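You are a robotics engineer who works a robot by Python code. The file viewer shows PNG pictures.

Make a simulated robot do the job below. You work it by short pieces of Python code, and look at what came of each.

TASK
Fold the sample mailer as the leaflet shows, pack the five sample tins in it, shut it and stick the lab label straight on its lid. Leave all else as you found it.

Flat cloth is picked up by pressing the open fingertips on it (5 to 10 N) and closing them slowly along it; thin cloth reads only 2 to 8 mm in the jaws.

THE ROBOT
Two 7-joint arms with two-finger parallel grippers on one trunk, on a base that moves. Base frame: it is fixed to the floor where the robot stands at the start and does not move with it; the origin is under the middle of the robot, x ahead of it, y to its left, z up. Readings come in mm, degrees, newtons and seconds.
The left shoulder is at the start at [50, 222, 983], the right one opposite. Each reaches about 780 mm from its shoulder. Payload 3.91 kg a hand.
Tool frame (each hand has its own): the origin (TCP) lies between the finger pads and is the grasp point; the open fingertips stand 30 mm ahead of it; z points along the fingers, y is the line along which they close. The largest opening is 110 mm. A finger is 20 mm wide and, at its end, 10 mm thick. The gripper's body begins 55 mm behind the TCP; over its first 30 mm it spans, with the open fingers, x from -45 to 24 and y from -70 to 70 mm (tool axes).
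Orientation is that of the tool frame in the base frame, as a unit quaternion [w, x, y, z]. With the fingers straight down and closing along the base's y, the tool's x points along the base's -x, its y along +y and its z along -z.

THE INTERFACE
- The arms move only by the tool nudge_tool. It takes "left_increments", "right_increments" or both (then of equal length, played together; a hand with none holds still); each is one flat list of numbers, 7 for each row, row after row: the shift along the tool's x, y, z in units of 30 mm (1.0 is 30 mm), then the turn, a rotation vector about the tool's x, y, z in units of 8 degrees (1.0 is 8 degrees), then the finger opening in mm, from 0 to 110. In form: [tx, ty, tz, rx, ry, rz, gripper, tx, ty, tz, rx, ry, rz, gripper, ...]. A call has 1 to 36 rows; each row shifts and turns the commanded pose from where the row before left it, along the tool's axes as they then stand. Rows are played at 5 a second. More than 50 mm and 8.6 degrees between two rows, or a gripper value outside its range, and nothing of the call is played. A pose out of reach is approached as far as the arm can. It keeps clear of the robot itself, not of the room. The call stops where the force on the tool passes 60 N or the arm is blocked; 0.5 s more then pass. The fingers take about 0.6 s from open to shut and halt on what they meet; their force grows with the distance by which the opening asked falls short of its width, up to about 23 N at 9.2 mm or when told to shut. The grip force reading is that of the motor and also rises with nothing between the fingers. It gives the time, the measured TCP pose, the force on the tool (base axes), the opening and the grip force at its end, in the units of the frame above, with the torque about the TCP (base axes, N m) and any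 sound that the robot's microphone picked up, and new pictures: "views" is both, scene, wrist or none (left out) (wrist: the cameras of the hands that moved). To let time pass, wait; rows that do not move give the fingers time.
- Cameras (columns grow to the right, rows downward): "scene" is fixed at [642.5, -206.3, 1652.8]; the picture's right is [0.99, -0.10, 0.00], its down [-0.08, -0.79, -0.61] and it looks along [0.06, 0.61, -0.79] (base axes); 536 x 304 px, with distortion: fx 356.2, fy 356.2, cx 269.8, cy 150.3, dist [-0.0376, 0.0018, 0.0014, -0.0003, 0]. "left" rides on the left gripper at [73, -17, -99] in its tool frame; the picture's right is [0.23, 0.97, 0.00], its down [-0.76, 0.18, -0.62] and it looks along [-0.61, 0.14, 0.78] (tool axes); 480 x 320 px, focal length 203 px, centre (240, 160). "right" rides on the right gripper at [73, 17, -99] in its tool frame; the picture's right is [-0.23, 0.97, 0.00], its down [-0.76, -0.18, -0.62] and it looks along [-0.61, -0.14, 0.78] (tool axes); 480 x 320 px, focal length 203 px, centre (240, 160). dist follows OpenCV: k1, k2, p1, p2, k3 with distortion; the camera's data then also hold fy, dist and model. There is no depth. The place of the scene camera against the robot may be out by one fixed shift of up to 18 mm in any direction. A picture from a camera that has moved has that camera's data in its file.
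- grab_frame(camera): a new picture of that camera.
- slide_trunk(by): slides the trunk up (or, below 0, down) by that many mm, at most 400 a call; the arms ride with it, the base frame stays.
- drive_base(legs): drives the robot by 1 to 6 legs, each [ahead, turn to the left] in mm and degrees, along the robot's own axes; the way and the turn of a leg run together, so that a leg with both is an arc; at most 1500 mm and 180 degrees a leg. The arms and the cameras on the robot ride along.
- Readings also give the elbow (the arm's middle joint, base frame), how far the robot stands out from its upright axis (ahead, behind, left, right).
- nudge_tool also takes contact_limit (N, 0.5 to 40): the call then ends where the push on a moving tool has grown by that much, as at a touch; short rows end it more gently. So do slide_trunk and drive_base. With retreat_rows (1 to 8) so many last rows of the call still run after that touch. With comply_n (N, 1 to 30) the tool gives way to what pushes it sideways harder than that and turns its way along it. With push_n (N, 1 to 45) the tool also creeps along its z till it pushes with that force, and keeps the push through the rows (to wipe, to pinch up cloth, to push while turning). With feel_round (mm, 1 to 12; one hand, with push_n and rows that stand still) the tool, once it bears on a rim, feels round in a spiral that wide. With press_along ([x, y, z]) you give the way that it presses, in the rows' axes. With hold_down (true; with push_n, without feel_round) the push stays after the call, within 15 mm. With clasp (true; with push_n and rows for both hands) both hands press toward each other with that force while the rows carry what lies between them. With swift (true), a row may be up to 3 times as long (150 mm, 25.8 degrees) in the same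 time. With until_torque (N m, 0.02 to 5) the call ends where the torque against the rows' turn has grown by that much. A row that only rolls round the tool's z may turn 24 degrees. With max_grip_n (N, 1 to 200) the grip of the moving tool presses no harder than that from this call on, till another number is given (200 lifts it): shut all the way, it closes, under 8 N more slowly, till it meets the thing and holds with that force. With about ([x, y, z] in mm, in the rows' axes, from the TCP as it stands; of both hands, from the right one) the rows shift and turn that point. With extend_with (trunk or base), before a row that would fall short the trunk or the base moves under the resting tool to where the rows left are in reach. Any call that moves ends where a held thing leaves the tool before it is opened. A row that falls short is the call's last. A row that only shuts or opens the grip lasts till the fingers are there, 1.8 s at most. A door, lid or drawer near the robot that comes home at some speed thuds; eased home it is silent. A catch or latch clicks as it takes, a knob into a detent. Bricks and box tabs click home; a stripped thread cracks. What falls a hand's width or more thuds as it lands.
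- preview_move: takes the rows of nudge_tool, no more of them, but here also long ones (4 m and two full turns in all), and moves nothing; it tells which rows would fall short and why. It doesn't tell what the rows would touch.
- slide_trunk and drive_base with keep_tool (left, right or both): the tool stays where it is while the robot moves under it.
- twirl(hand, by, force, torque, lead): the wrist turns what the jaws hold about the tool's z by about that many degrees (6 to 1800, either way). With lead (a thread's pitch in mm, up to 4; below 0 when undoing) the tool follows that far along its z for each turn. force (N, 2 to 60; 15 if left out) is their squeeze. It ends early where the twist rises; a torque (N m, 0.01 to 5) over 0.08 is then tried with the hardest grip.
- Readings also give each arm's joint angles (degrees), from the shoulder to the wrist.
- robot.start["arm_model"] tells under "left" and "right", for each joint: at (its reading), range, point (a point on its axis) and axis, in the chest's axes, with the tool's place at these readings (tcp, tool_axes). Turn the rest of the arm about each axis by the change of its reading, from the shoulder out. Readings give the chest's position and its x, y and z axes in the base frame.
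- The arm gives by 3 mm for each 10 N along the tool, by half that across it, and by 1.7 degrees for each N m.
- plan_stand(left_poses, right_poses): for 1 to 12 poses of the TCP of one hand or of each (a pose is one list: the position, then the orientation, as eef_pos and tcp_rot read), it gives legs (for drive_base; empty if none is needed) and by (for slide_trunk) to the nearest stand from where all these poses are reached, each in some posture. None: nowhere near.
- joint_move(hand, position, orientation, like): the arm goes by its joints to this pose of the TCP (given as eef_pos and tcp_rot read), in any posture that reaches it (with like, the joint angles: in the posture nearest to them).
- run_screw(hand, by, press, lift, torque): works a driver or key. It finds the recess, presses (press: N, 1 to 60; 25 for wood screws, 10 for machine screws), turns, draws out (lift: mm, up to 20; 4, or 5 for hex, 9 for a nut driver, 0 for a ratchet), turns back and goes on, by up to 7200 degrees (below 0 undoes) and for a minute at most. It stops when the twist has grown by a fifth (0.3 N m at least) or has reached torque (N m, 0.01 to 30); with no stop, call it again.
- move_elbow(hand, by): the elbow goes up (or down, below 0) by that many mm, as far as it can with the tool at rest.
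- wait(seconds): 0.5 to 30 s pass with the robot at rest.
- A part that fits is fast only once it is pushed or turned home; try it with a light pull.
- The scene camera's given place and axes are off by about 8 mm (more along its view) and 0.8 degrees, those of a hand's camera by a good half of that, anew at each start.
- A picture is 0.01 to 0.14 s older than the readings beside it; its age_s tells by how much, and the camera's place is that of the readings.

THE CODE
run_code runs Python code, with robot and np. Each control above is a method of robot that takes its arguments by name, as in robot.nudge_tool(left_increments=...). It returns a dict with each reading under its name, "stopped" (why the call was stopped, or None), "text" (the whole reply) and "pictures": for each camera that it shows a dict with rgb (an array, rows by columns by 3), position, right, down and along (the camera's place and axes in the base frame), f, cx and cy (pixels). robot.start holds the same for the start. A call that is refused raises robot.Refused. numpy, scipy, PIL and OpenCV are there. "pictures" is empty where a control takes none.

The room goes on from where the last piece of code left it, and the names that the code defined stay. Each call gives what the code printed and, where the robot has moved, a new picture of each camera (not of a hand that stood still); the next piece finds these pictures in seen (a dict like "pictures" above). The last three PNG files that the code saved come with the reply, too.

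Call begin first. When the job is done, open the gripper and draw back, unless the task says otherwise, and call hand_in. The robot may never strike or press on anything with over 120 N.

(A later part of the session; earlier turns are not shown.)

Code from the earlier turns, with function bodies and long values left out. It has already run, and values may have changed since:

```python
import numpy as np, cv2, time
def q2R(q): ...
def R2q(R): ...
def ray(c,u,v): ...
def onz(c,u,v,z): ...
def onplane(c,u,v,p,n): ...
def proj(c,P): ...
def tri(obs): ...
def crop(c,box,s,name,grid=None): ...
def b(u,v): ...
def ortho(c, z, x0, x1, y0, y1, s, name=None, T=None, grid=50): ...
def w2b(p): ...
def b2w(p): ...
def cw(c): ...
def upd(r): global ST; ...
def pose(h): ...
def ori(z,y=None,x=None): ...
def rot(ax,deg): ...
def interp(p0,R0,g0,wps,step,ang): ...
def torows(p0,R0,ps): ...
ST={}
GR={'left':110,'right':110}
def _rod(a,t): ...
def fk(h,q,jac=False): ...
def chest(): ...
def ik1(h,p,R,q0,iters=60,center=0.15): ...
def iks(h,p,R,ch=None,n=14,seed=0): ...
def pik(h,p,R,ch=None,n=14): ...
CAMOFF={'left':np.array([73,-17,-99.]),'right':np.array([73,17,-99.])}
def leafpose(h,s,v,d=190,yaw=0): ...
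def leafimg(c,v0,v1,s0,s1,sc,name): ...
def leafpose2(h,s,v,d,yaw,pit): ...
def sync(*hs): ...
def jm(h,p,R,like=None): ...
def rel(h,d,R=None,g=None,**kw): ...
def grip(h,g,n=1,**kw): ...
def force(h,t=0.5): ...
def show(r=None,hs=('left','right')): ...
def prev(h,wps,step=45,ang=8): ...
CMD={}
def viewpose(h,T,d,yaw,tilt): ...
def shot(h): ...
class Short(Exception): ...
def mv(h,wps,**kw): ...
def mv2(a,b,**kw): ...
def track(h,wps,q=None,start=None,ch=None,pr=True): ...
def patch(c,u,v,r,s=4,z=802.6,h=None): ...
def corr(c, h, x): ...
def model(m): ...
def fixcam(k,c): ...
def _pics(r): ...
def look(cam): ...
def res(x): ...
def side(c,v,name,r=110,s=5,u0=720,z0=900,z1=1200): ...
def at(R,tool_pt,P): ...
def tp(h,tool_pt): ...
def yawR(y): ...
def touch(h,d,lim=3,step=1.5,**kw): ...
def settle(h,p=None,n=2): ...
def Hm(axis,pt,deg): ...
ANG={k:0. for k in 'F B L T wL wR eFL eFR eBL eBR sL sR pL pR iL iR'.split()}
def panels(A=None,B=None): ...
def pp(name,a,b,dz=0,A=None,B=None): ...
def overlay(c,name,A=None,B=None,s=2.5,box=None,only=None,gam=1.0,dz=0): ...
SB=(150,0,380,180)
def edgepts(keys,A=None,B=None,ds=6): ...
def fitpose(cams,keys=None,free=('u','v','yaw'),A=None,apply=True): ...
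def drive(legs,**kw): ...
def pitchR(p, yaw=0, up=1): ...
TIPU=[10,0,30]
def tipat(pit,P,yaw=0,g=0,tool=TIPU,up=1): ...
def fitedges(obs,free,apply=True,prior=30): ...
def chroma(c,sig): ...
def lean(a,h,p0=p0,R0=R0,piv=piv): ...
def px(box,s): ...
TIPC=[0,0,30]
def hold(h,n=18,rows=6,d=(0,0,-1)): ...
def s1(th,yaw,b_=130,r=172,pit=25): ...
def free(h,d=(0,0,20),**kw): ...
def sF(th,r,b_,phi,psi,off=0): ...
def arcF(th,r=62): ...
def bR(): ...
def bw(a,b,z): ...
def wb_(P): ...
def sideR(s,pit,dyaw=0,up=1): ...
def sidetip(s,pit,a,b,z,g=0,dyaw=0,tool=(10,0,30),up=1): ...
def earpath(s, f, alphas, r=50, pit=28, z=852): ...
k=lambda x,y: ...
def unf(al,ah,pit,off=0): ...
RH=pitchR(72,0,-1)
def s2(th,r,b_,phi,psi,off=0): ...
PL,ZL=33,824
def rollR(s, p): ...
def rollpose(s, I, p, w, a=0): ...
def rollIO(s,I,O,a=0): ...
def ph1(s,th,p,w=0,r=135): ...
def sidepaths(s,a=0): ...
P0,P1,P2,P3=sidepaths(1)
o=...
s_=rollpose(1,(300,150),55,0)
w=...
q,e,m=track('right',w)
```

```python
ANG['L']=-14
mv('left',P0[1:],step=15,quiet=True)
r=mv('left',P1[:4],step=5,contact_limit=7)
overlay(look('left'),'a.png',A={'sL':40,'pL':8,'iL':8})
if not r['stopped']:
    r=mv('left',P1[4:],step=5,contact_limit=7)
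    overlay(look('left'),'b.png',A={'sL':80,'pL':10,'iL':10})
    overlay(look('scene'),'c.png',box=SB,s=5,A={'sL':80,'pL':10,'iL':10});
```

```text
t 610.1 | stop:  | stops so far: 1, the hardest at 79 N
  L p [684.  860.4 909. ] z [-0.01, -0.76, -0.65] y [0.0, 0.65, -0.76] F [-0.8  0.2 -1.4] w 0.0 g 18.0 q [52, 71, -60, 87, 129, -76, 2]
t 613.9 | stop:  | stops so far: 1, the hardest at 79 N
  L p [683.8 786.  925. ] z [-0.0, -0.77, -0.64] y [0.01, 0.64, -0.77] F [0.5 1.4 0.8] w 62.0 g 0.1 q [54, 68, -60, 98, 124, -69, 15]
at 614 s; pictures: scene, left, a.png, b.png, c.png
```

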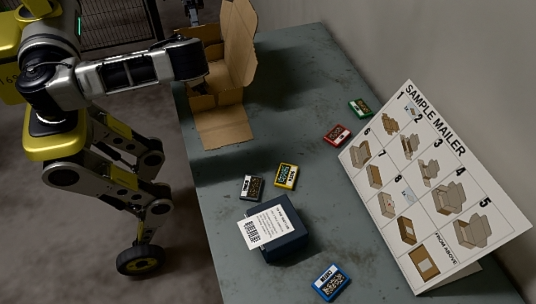

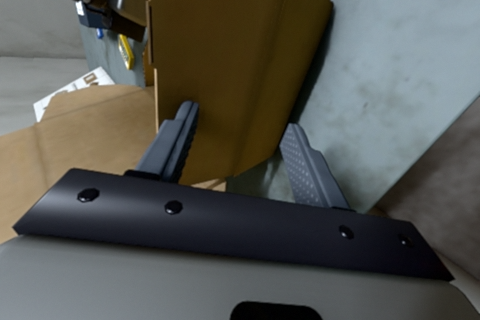

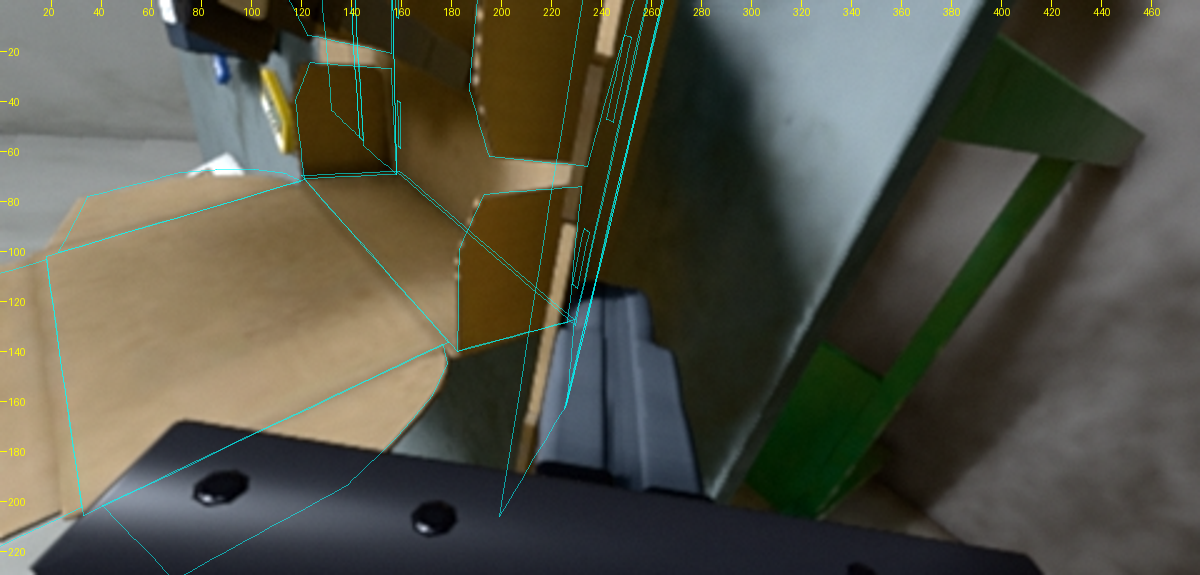

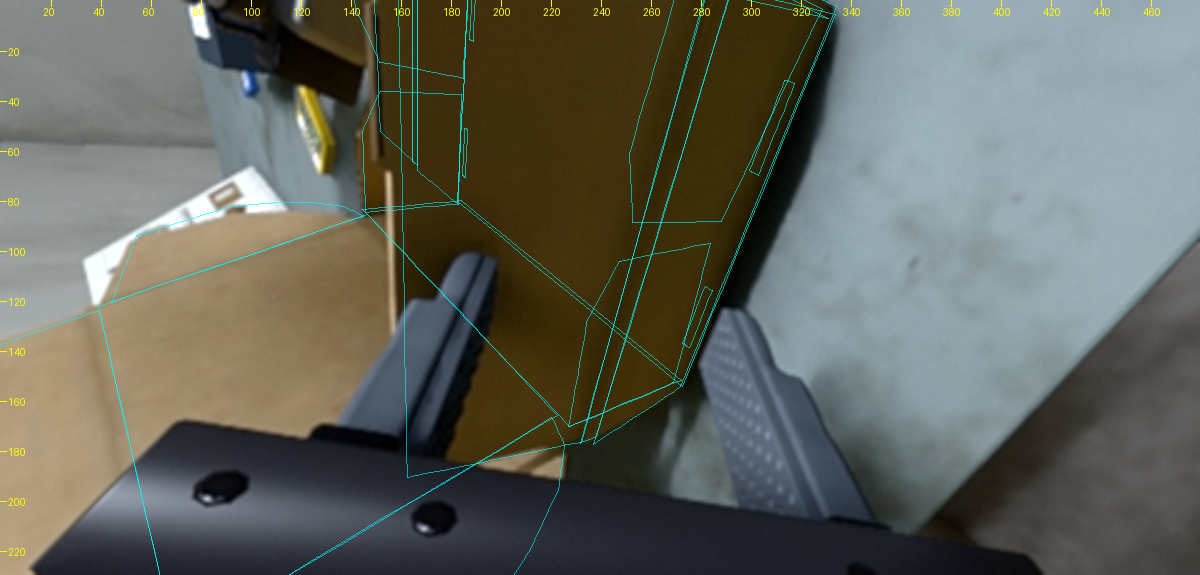

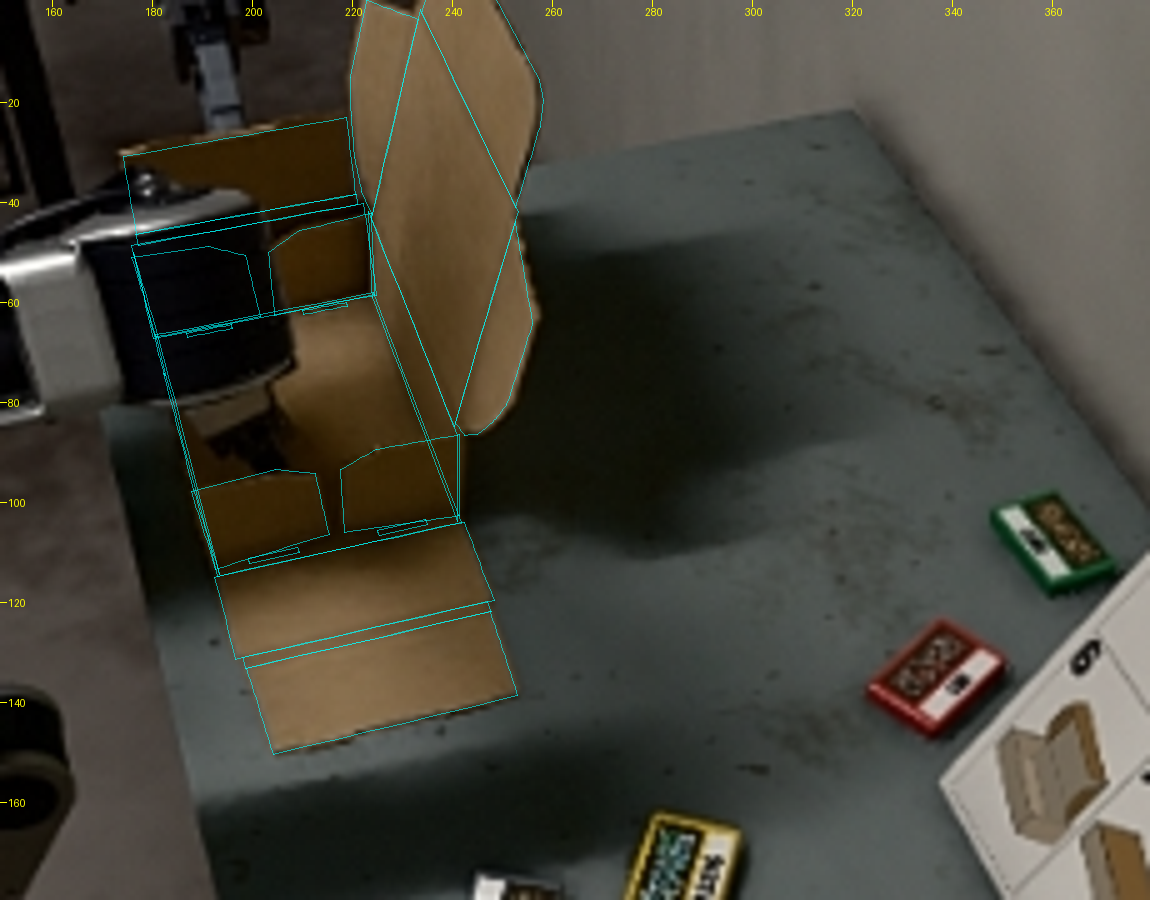

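```python
r=mv('left',P2[:2],step=5,ang=3,contact_limit=8)
overlay(look('left'),'a.png',A={'sL':90,'pL':30,'iL':15})
if not r['stopped']:
    r=mv('left',P2[2:],step=5,ang=3,contact_limit=10); print(force('left'))
    overlay(look('left'),'b.png',A={'sL':90,'pL':70,'iL':20})
    overlay(look('scene'),'c.png',box=(160,10,270,100),s=10,A={'sL':90,'pL':70,'iL':20},only=['sL','pL','iL','B','F']);
```

```text
t 616.6 | stop:  | stops so far: 1, the hardest at 79 N
  L p [685.2 735.2 912.7] z [0.0, -0.7, -0.72] y [0.0, 0.72, -0.7] F [0.3 1.8 1. ] w 77.3 g 0.0 q [57, 62, -64, 103, 112, -65, 28]
t 618.9 | stop:  | stops so far: 1, the hardest at 79 N
  L p [683.3 713.9 897.6] z [0.0, -0.35, -0.94] y [0.01, 0.94, -0.35] F [-0.6  1.6  1.1] w 71.8 g 0.1 q [69, 53, -74, 108, 90, -77, 51]
[-0.9  1.   1.2]
at 620 s; pictures: scene, left, a.png, b.png, c.png
```

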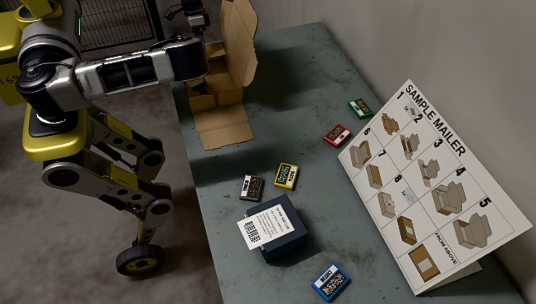

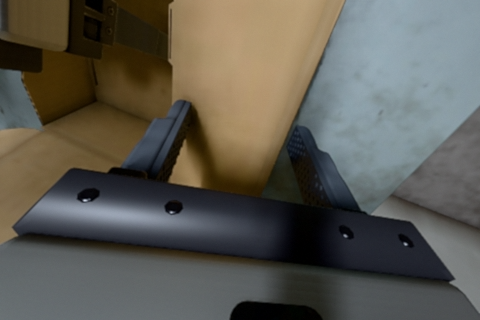

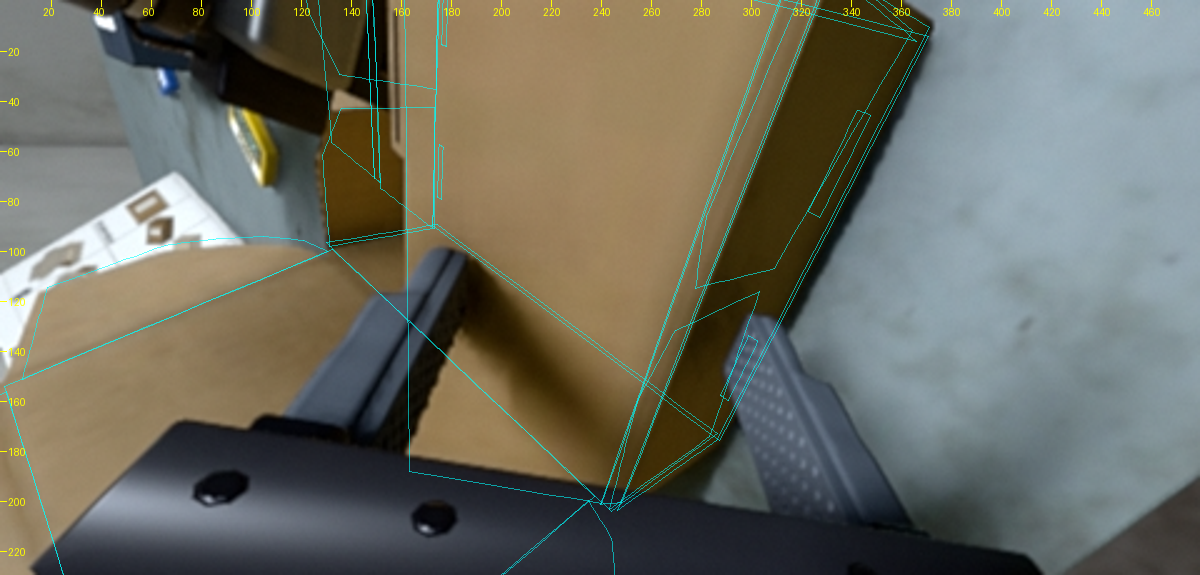

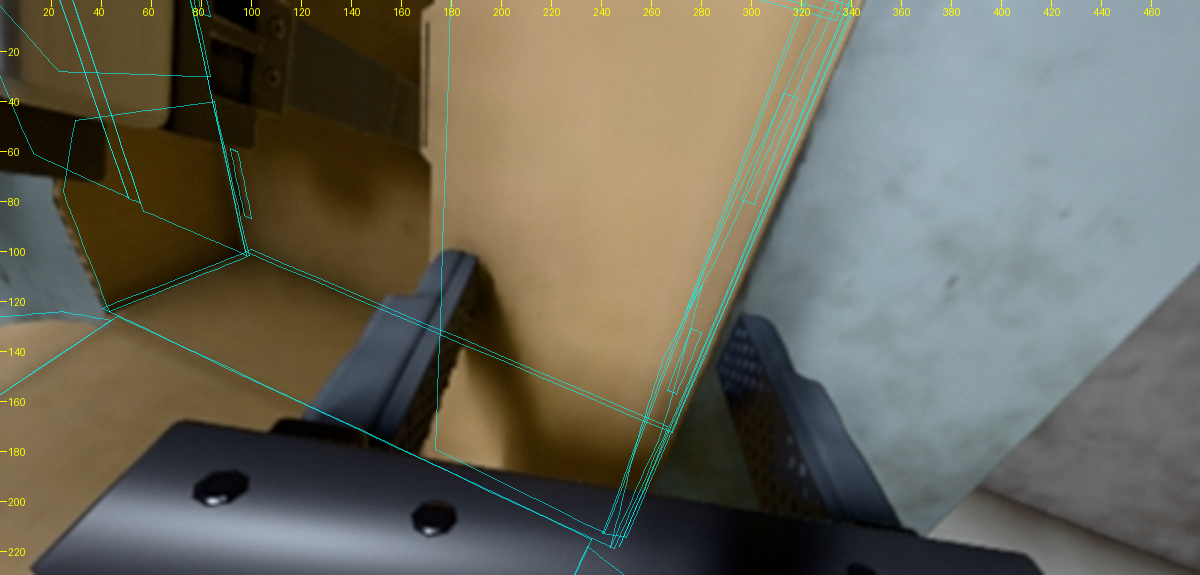

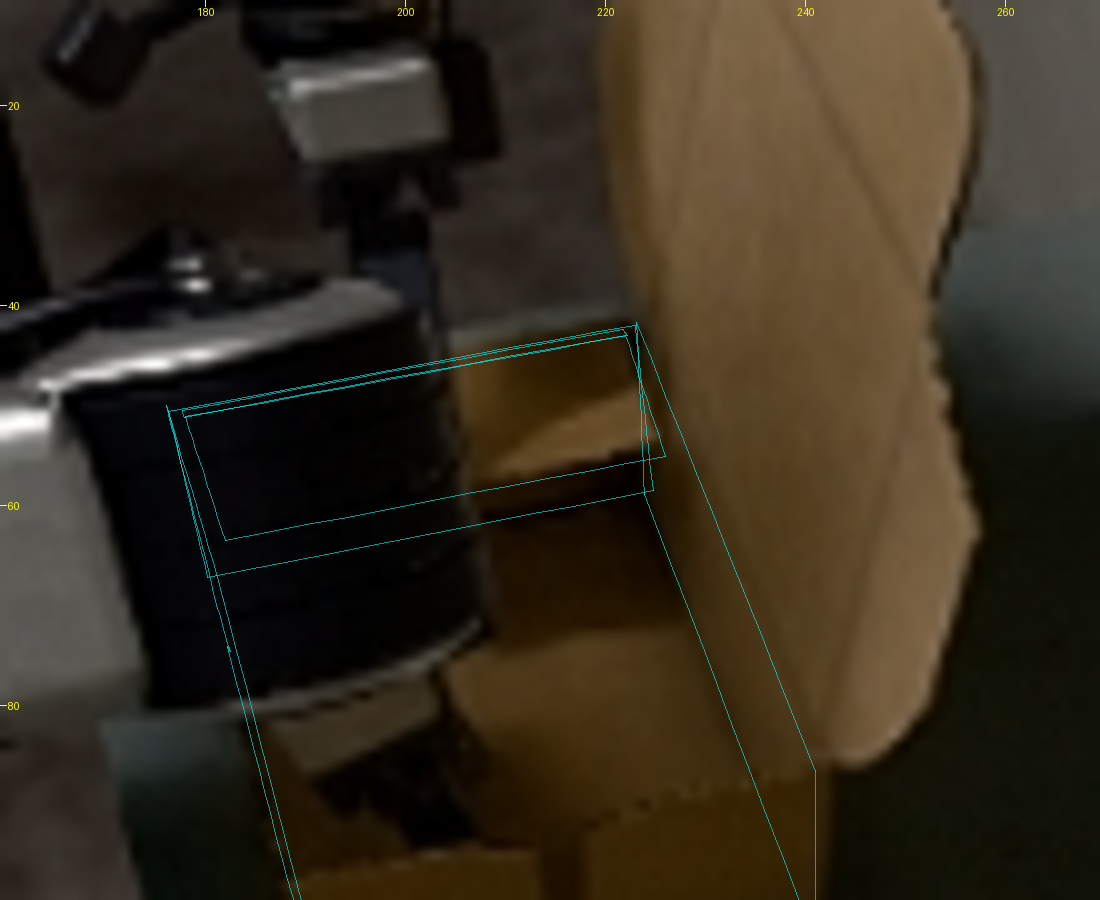

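```python
r=mv('left',P3[:2],step=4,ang=2.5,contact_limit=10); print(force('left'))
overlay(look('left'),'a.png',A={'sL':90,'pL':85,'iL':50},only=['sL','pL','iL','B','F','base'])
overlay(look('scene'),'c.png',box=(160,10,270,100),s=10,A={'sL':90,'pL':85,'iL':50},only=['sL','pL','iL','B','F']);
```

```text
t 621.2 | stop: stopped in row 6 (left hand): the force on the tool changed by as much as was asked; the commanded pose now li | stops so far: 1, the hardest at 79 N
  L p [684.4 712.6 884.1] z [-0.0, -0.18, -0.98] y [0.0, 0.98, -0.18] F [-1.3  4.7  0.1] w 53.8 g 2.5 q [71, 48, -78, 107, 83, -83, 57]
[-2.9  3.8  0.3]
at 622 s; pictures: scene, left, a.png, c.png
```

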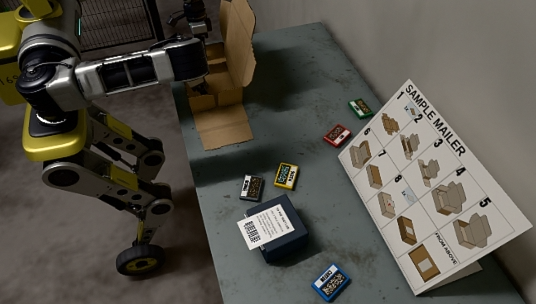

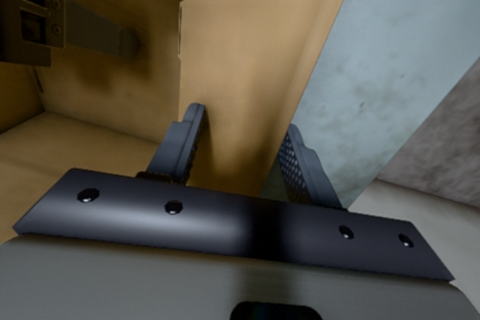

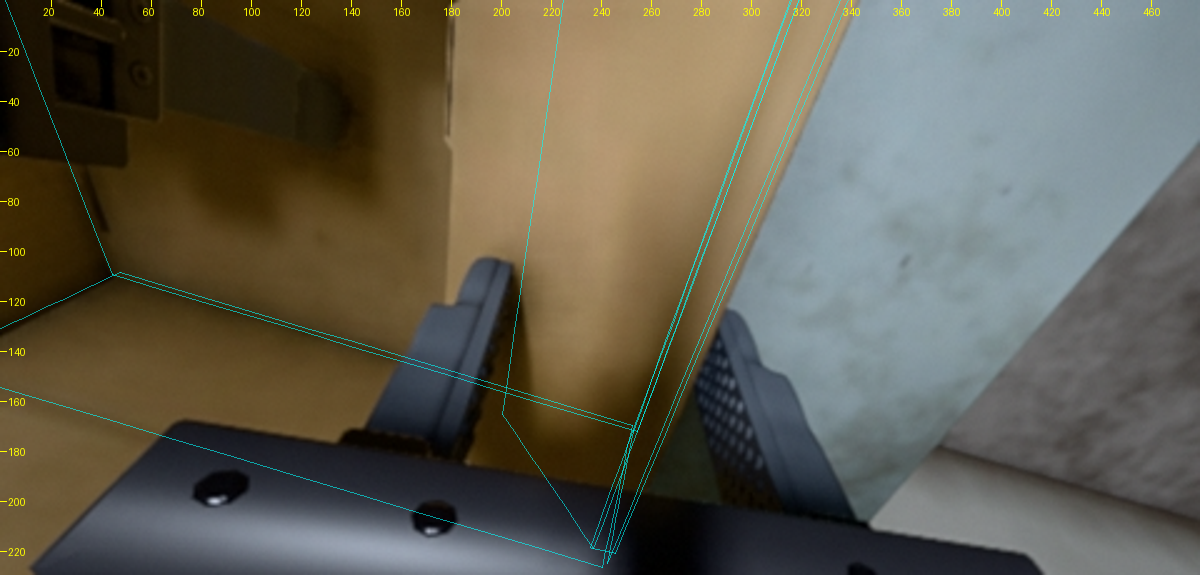

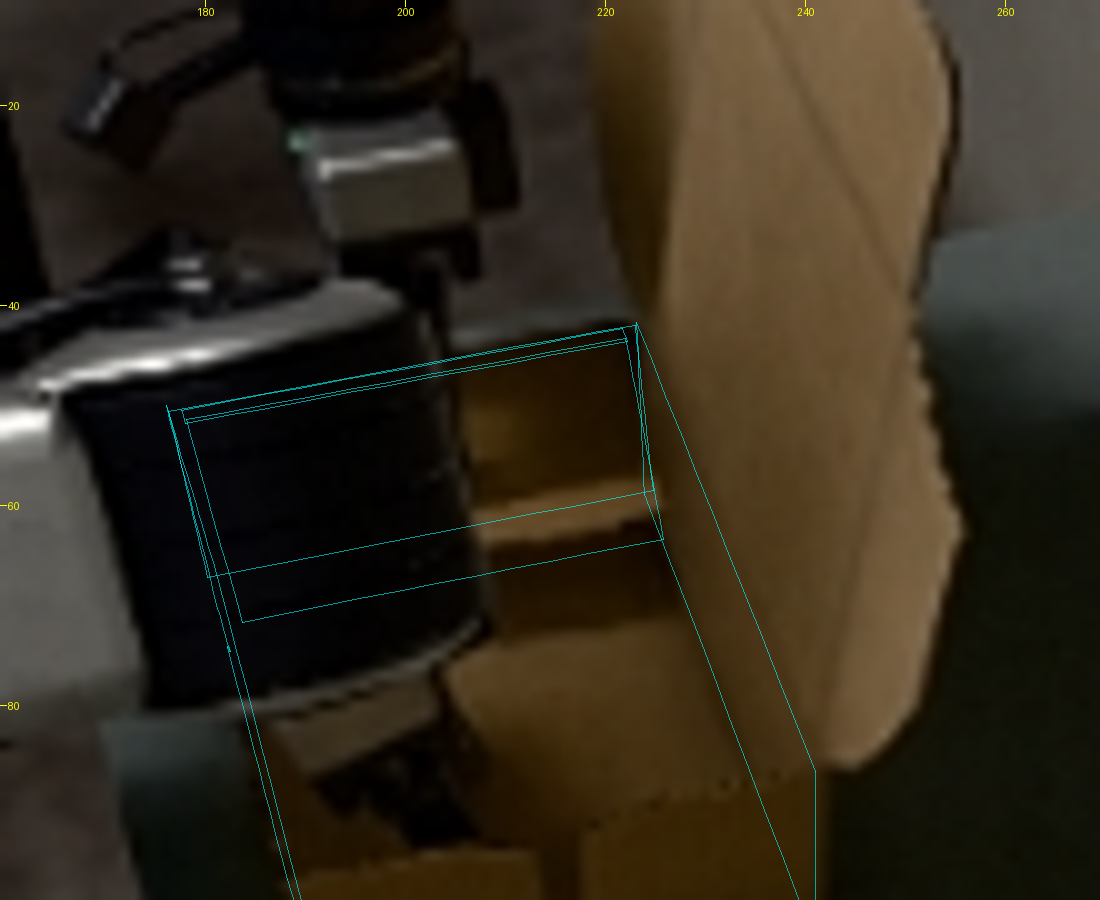

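```python
h18=r'''
def rows(h,ps,quiet=False,**kw):
    """one row per pose"""
    p0,R0=CMD[h]
    r=upd(robot.nudge_tool(**{h+'_increments':torows(p0,R0,ps)},**kw)); _pics(r)
    CMD[h]=ps[-1][:2]; GR[h]=ps[-1][2]
    if r['stopped']: sync(h); GR[h]=float(np.clip(ST[h+'_width'],0,110))
    if not quiet or r['stopped']: show(r,(h,))
    return r
'''
exec(h18); open('h.py','a').write(h18)
GR['left']=53
OB=129.8
ps=[rollpose(1,(OB-53*np.sin(np.radians(p)),z),p,53) for p,z in ((81,54),(82.5,51),(84,48),(85.5,45),(87,42))]
for w_,p in zip((49.5,46,42.5,39,35.5,32),(88,89,90,90,90,90)):
    Ib=OB-w_; ps+=[rollpose(1,(Ib,75-np.sqrt(52**2-(116-Ib)**2)),p,w_)]*2
r=rows('left',ps,contact_limit=14); print(force('left'),b2w(ST['right_ft_force']))
overlay(look('left'),'a.png',A={'sL':90,'pL':88,'iL':70},only=['sL','pL','iL','B','F','base'])
overlay(look('scene'),'c.png',box=(160,10,270,100),s=10,A={'sL':90,'pL':88,'iL':70},only=['sL','pL','iL','B','F']);
```

```text
t 625.5 | stop:  | stops so far: 1, the hardest at 79 N
  L p [684.  718.4 863.1] z [0.01, 0.01, -1.0] y [0.0, 1.0, 0.01] F [0.4 2.6 4.6] w 33.2 g 3.0 q [72, 43, -82, 106, 75, -89, 62]
[1.  2.7 4.2] [-1.1 -1.9 17.1]
at 626 s; pictures: scene, left, a.png, c.png
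```

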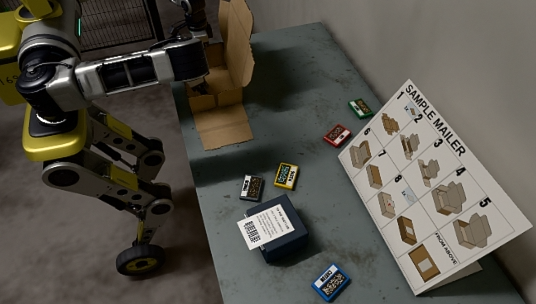

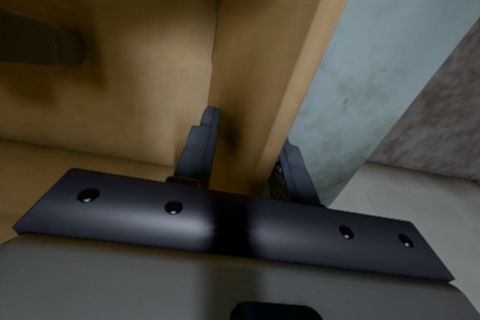

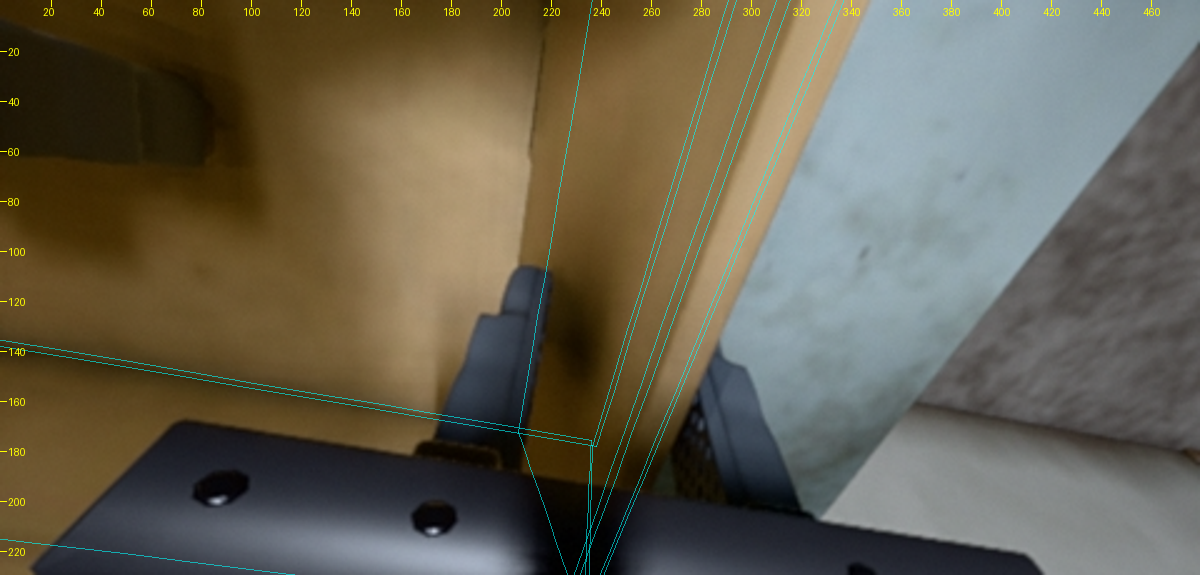

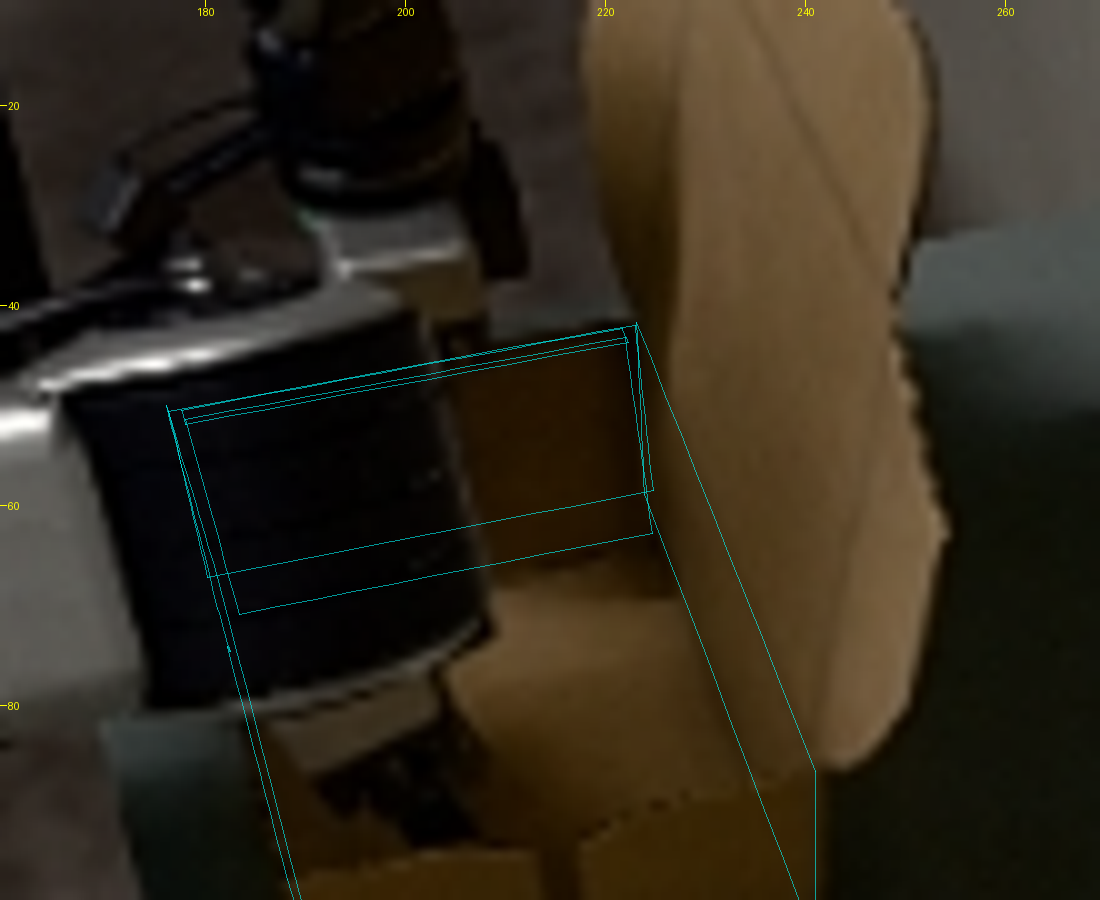

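```python
for w_ in (28.5,25,21.5,18,14.5,11):
    r=rows('left',[rollpose(1,(OB+0.5-max(w_,13),28),90,max(w_,13))[:2]+(w_,)]*3,contact_limit=14)
    if r['stopped']: break
overlay(look('left'),'a.png',A={'sL':90,'pL':90,'iL':90},only=['sL','pL','iL','B','F','base'])
overlay(look('scene'),'c.png',box=(160,10,270,100),s=10,A={'sL':90,'pL':90,'iL':90},only=['sL','pL','iL','B','F']);
```

```text
t 626.9 | stop:  | stops so far: 1, the hardest at 79 N
  L p [684.7 719.  863. ] z [0.01, 0.01, -1.0] y [0.0, 1.0, 0.01] F [1.2 1.8 1.3] w 29.5 g 3.2 q [72, 44, -82, 106, 76, -89, 61]
t 627.6 | stop:  | stops so far: 1, the hardest at 79 N
  L p [683.9 721.2 860.9] z [0.01, 0.01, -1.0] y [0.0, 1.0, 0.01] F [2.4 2.1 0.7] w 26.2 g 3.3 q [72, 44, -82, 106, 76, -89, 61]
t 628.5 | stop:  | stops so far: 1, the hardest at 79 N
  L p [685.1 722.2 862.2] z [0.01, 0.0, -1.0] y [0.01, 1.0, 0.0] F [ 1.2 -2.1  1.2] w 24.2 g 6.7 q [72, 44, -82, 106, 76, -89, 61]
t 629.2 | stop:  | stops so far: 1, the hardest at 79 N
  L p [683.  724.2 862.5] z [0.01, -0.01, -1.0] y [0.0, 1.0, -0.01] F [ 2.3 -3.5  2. ] w 22.5 g 9.9 q [72, 45, -82, 106, 76, -88, 60]
t 630.0 | stop:  | stops so far: 1, the hardest at 79 N
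  L p [683.1 724.3 862.5] z [0.01, -0.01, -1.0] y [0.0, 1.0, -0.01] F [ 2.  -4.1  2.6] w 22.3 g 17.4 q [72, 45, -82, 106, 76, -88, 60]
t 630.9 | stop:  | stops so far: 1, the hardest at 79 N
  L p [684.7 725.4 863. ] z [0.01, -0.02, -1.0] y [0.0, 1.0, -0.02] F [ 1.9 -3.8  4.6] w 21.3 g 20.3 q [71, 45, -82, 106, 76, -88, 60]
at 631 s; pictures: scene, left, a.png, c.png
```

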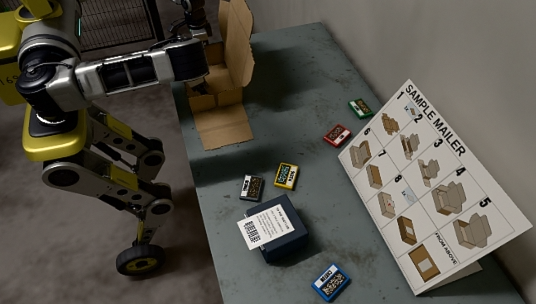

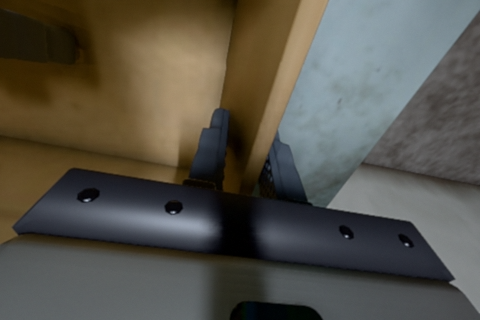

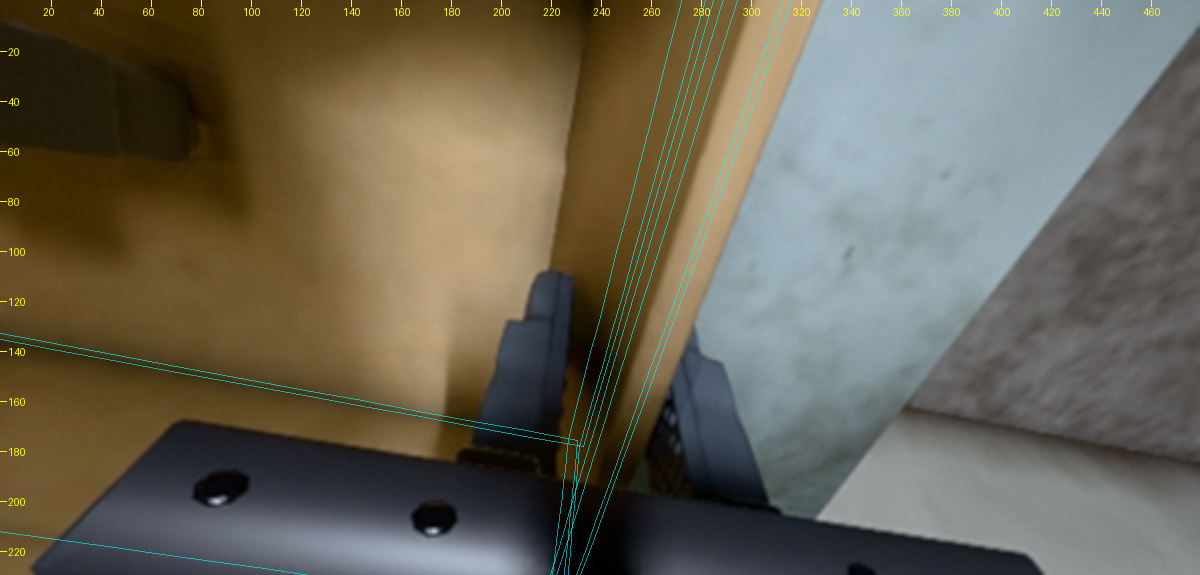

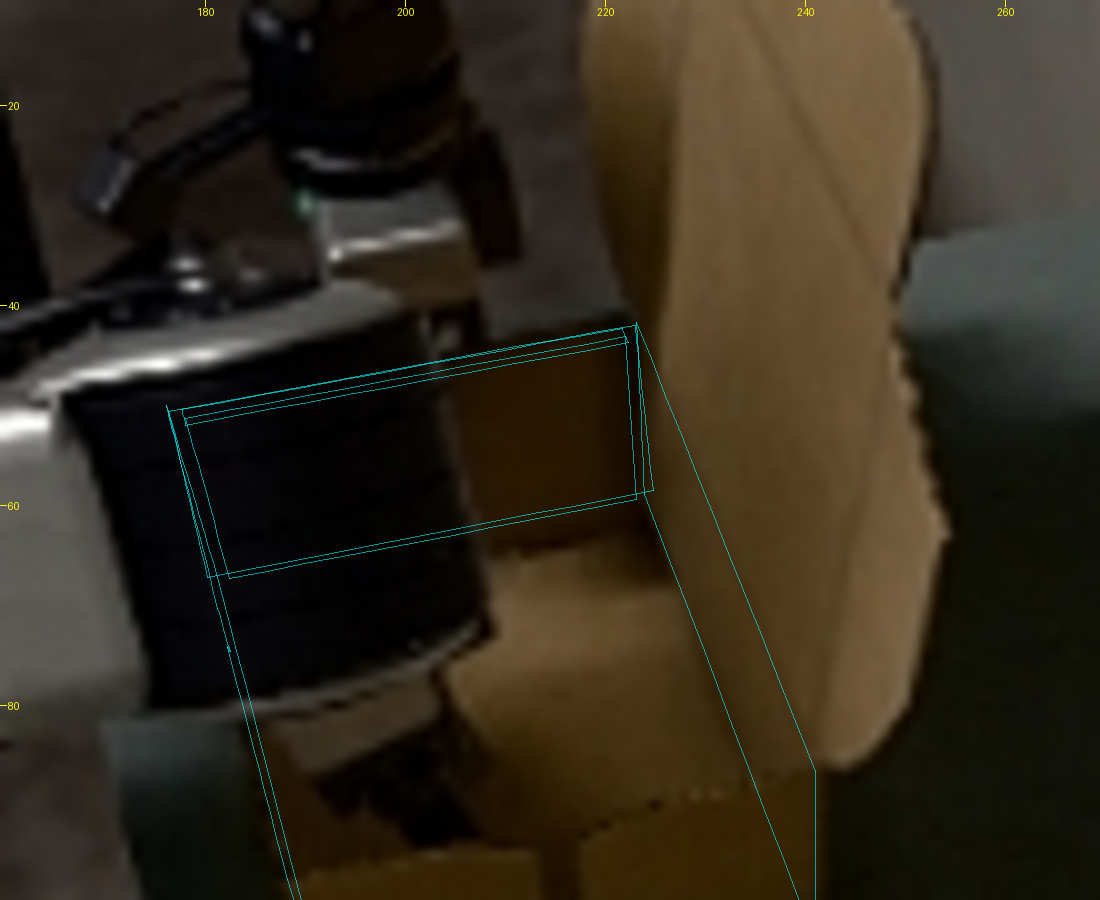

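```python
c=look('left')
def enh(c,g=0.7,k=1.3):
    d=dict(c); d['rgb']=(np.clip(c['rgb']/255.*k,0,1)**g*255).astype(np.uint8); return d
crop(enh(c),(170,0,350,200),6,'a.png',20)
for uv in ((233,2),(226,60),(220,105)): print(wb_(onz(c,*uv,803)))
for uv in ((296,2),(322,2),(258,150),(272,140)): print(wb_(onz(c,*uv,879)))
crop(enh(look('right')),(240,0,480,200),5,'b.png',20);
```

```text
[-65.3  96.  803. ]
[-32.2  97.8 803. ]
[  2.3  99.2 803. ]
[-71.9 119.  879. ]
[-73.7 126.9 879. ]
[-13.6 123.4 879. ]
[-20.9 128.3 879. ]
at 631 s; pictures: a.png, b.png
```

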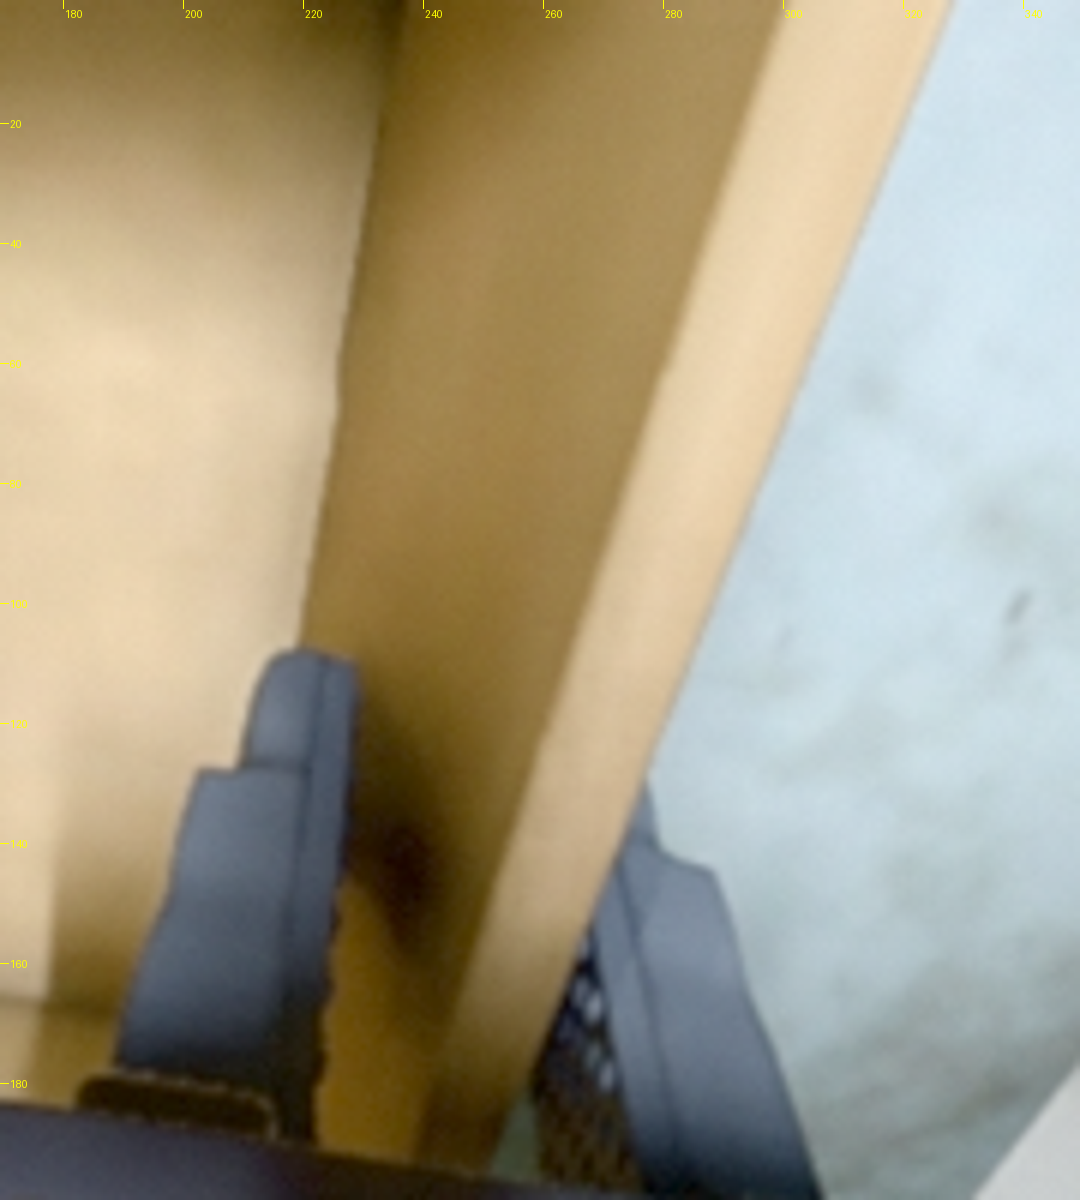

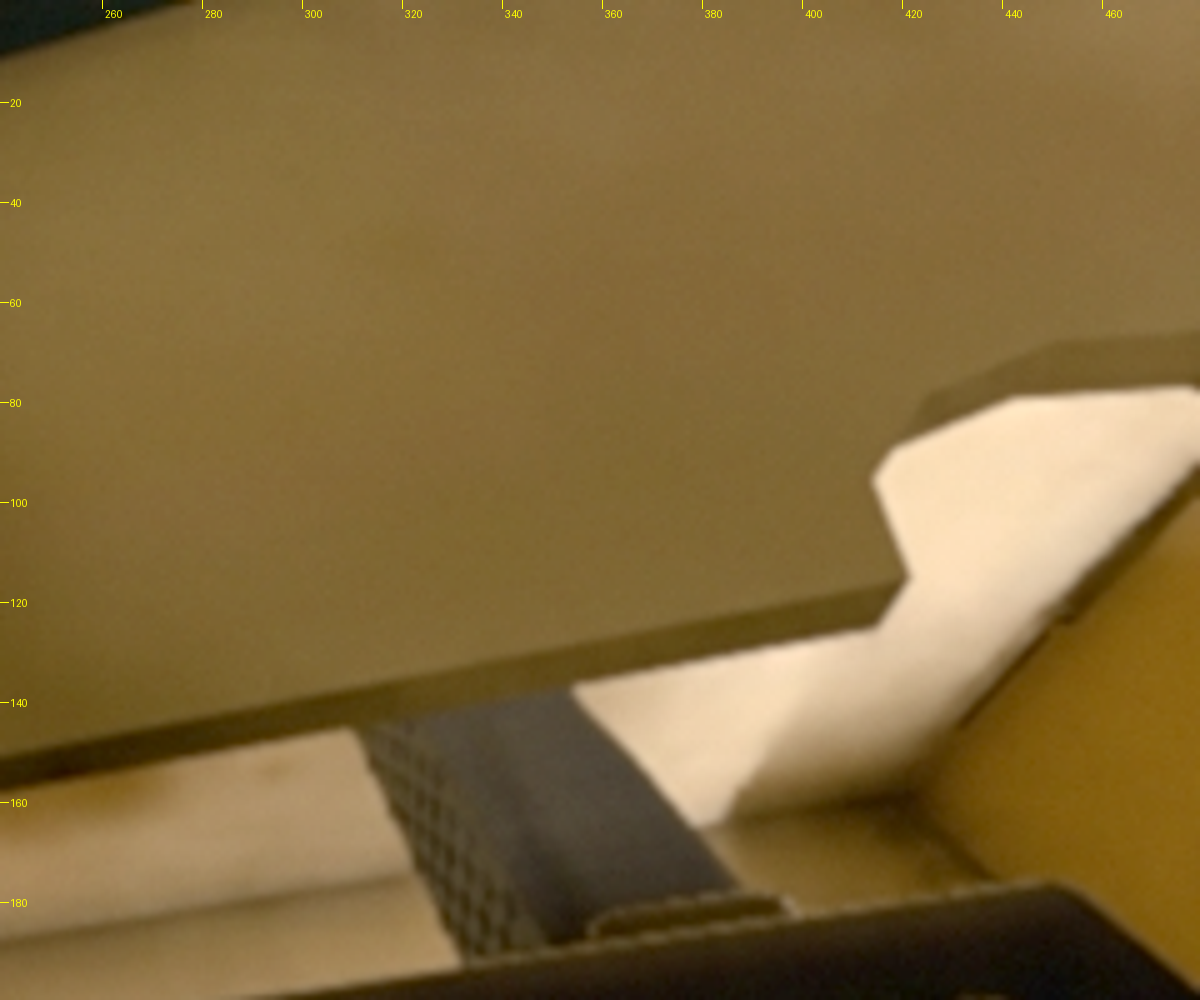

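```python
Rp=rot([0,0,1],1.0)@rollR(1,90)
def pinch(bc,z,w,n=3,a=0,**kw):
    return rows('left',[(bw(a,bc,802.6+30+z),Rp,w)]*n,**kw)
pinch(114,29,32,quiet=True)
r=mv('left',[(bw(0,113.5,802.6+30+14),Rp,33)],step=2,contact_limit=6)
z=pose('left')[0][2]-832.6; print(z)
for w_,bc in ((29,115.5),(25,117.5),(20,119),(14,120),(0,121)):
    r=pinch(bc,max(z,14),w_)
c=look('left'); crop(enh(c),(170,0,350,200),6,'a.png',20);
```

```text
t 633.2 | stop: stopped in row 6 (left hand): the force on the tool changed by as much as was asked; the commanded pose now li | stops so far: 1, the hardest at 79 N
  L p [683.9 718.1 855.1] z [0.01, 0.0, -1.0] y [-0.01, 1.0, 0.0] F [-0.9  0.9 -0.5] w 33.4 g 1.5 q [71, 43, -82, 106, 75, -88, 62]
22.5
t 634.5 | stop:  | stops so far: 1, the hardest at 79 N
  L p [683.2 721.3 855. ] z [-0.0, -0.0, -1.0] y [-0.01, 1.0, -0.0] F [ 0.6 -1.3  0.6] w 28.8 g 0.1 q [71, 44, -82, 106, 75, -88, 62]
t 635.2 | stop:  | stops so far: 1, the hardest at 79 N
  L p [683.1 723.  854.9] z [0.0, -0.01, -1.0] y [-0.01, 1.0, -0.01] F [ 0.2 -2.3 -0.2] w 25.6 g 2.2 q [71, 44, -82, 106, 75, -88, 61]
t 635.9 | stop:  | stops so far: 1, the hardest at 79 N
  L p [683.8 723.3 856.2] z [0.0, -0.01, -1.0] y [-0.01, 1.0, -0.01] F [ 1.2 -4.3  1.4] w 23.8 g 9.7 q [71, 44, -82, 106, 76, -88, 61]
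t 636.9 | stop:  | stops so far: 1, the hardest at 79 N
  L p [684.  725.3 854.6] z [-0.0, -0.02, -1.0] y [-0.01, 1.0, -0.02] F [-0.8 -3.4  0.9] w 21.5 g 18.1 q [70, 45, -82, 106, 76, -87, 60]
t 637.7 | stop:  | stops so far: 1, the hardest at 79 N
  L p [684.  725.8 854.6] z [0.0, -0.02, -1.0] y [-0.01, 1.0, -0.02] F [ 1.4 -5.1 -0.9] w 20.9 g 20.9 q [70, 45, -82, 106, 76, -87, 60]
at 638 s; pictures: scene, left, a.png
```

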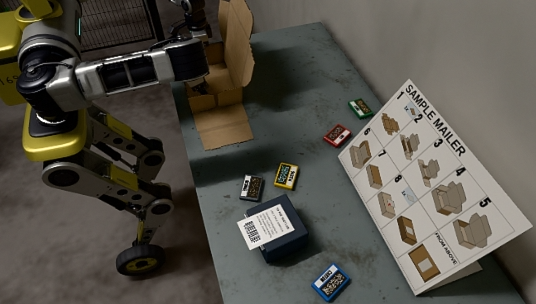

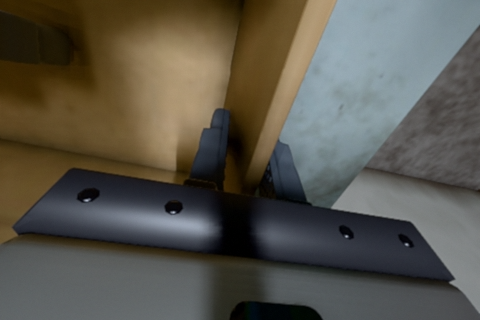

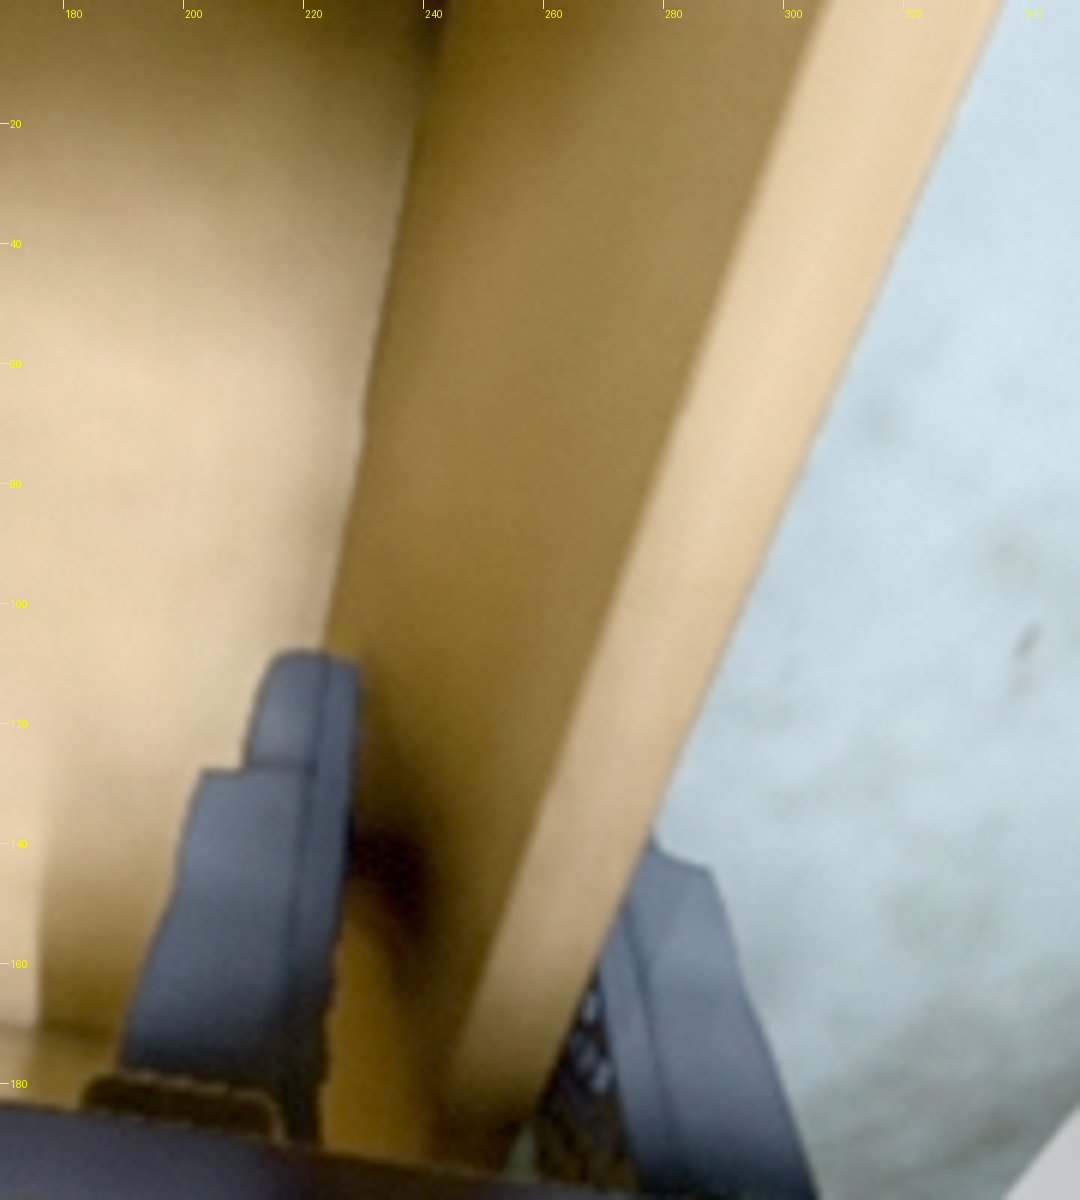

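```python
free('right',[0,0,25])
mv('right',[(at(RH,TIPC,bw(-15,-50,905)),RH,70)],quiet=True)
def lookat(h,T,d,R,dirn=(-0.36,0.0,0.93)):
    dv=R@np.array([dirn[0],dirn[1]+(0.1 if h=='left' else -0.1),dirn[2]]);dv/=np.linalg.norm(dv)
    return np.array(T,float)-d*dv-R@CAMOFF[h]
R1=sideR(-1,40,dyaw=-12)
p1=lookat('right',bw(-10,110,830),270,R1); print(wb_(p1))
w=[(np.array([645,480,985.]),pitchR(85,0,-1),110),(np.array([645,440,1000.]),pitchR(88,135,1),110),(bw(-30,-120,990),sideR(-1,60),110),(p1,R1,110)]
q,e,m=track('right',w)
if e<1 and m>5 and p1[2]>900:
    mv('right',w)
    c=look('right'); crop(enh(c),(120,20,380,200),4.6,'a.png',20)
```

```text
[-21.2   9.5 945.8]
right track: max err 0.0 worst (28, [103, 45, -101, 116, -71, 57, -24]) end [89, 30, -102, 113, -105, 30, 12]
t 645.0 | stop:  | stops so far: 1, the hardest at 79 N
  R p [660.3 610.6 943. ] z [0.16, 0.75, -0.65] y [0.98, -0.21, -0.0] F [-0.1 -1.1  0. ] w 110.0 g 0.0 q [98, 29, -112, 114, -104, 21, 16]
at 645 s; pictures: scene, right, a.png
```

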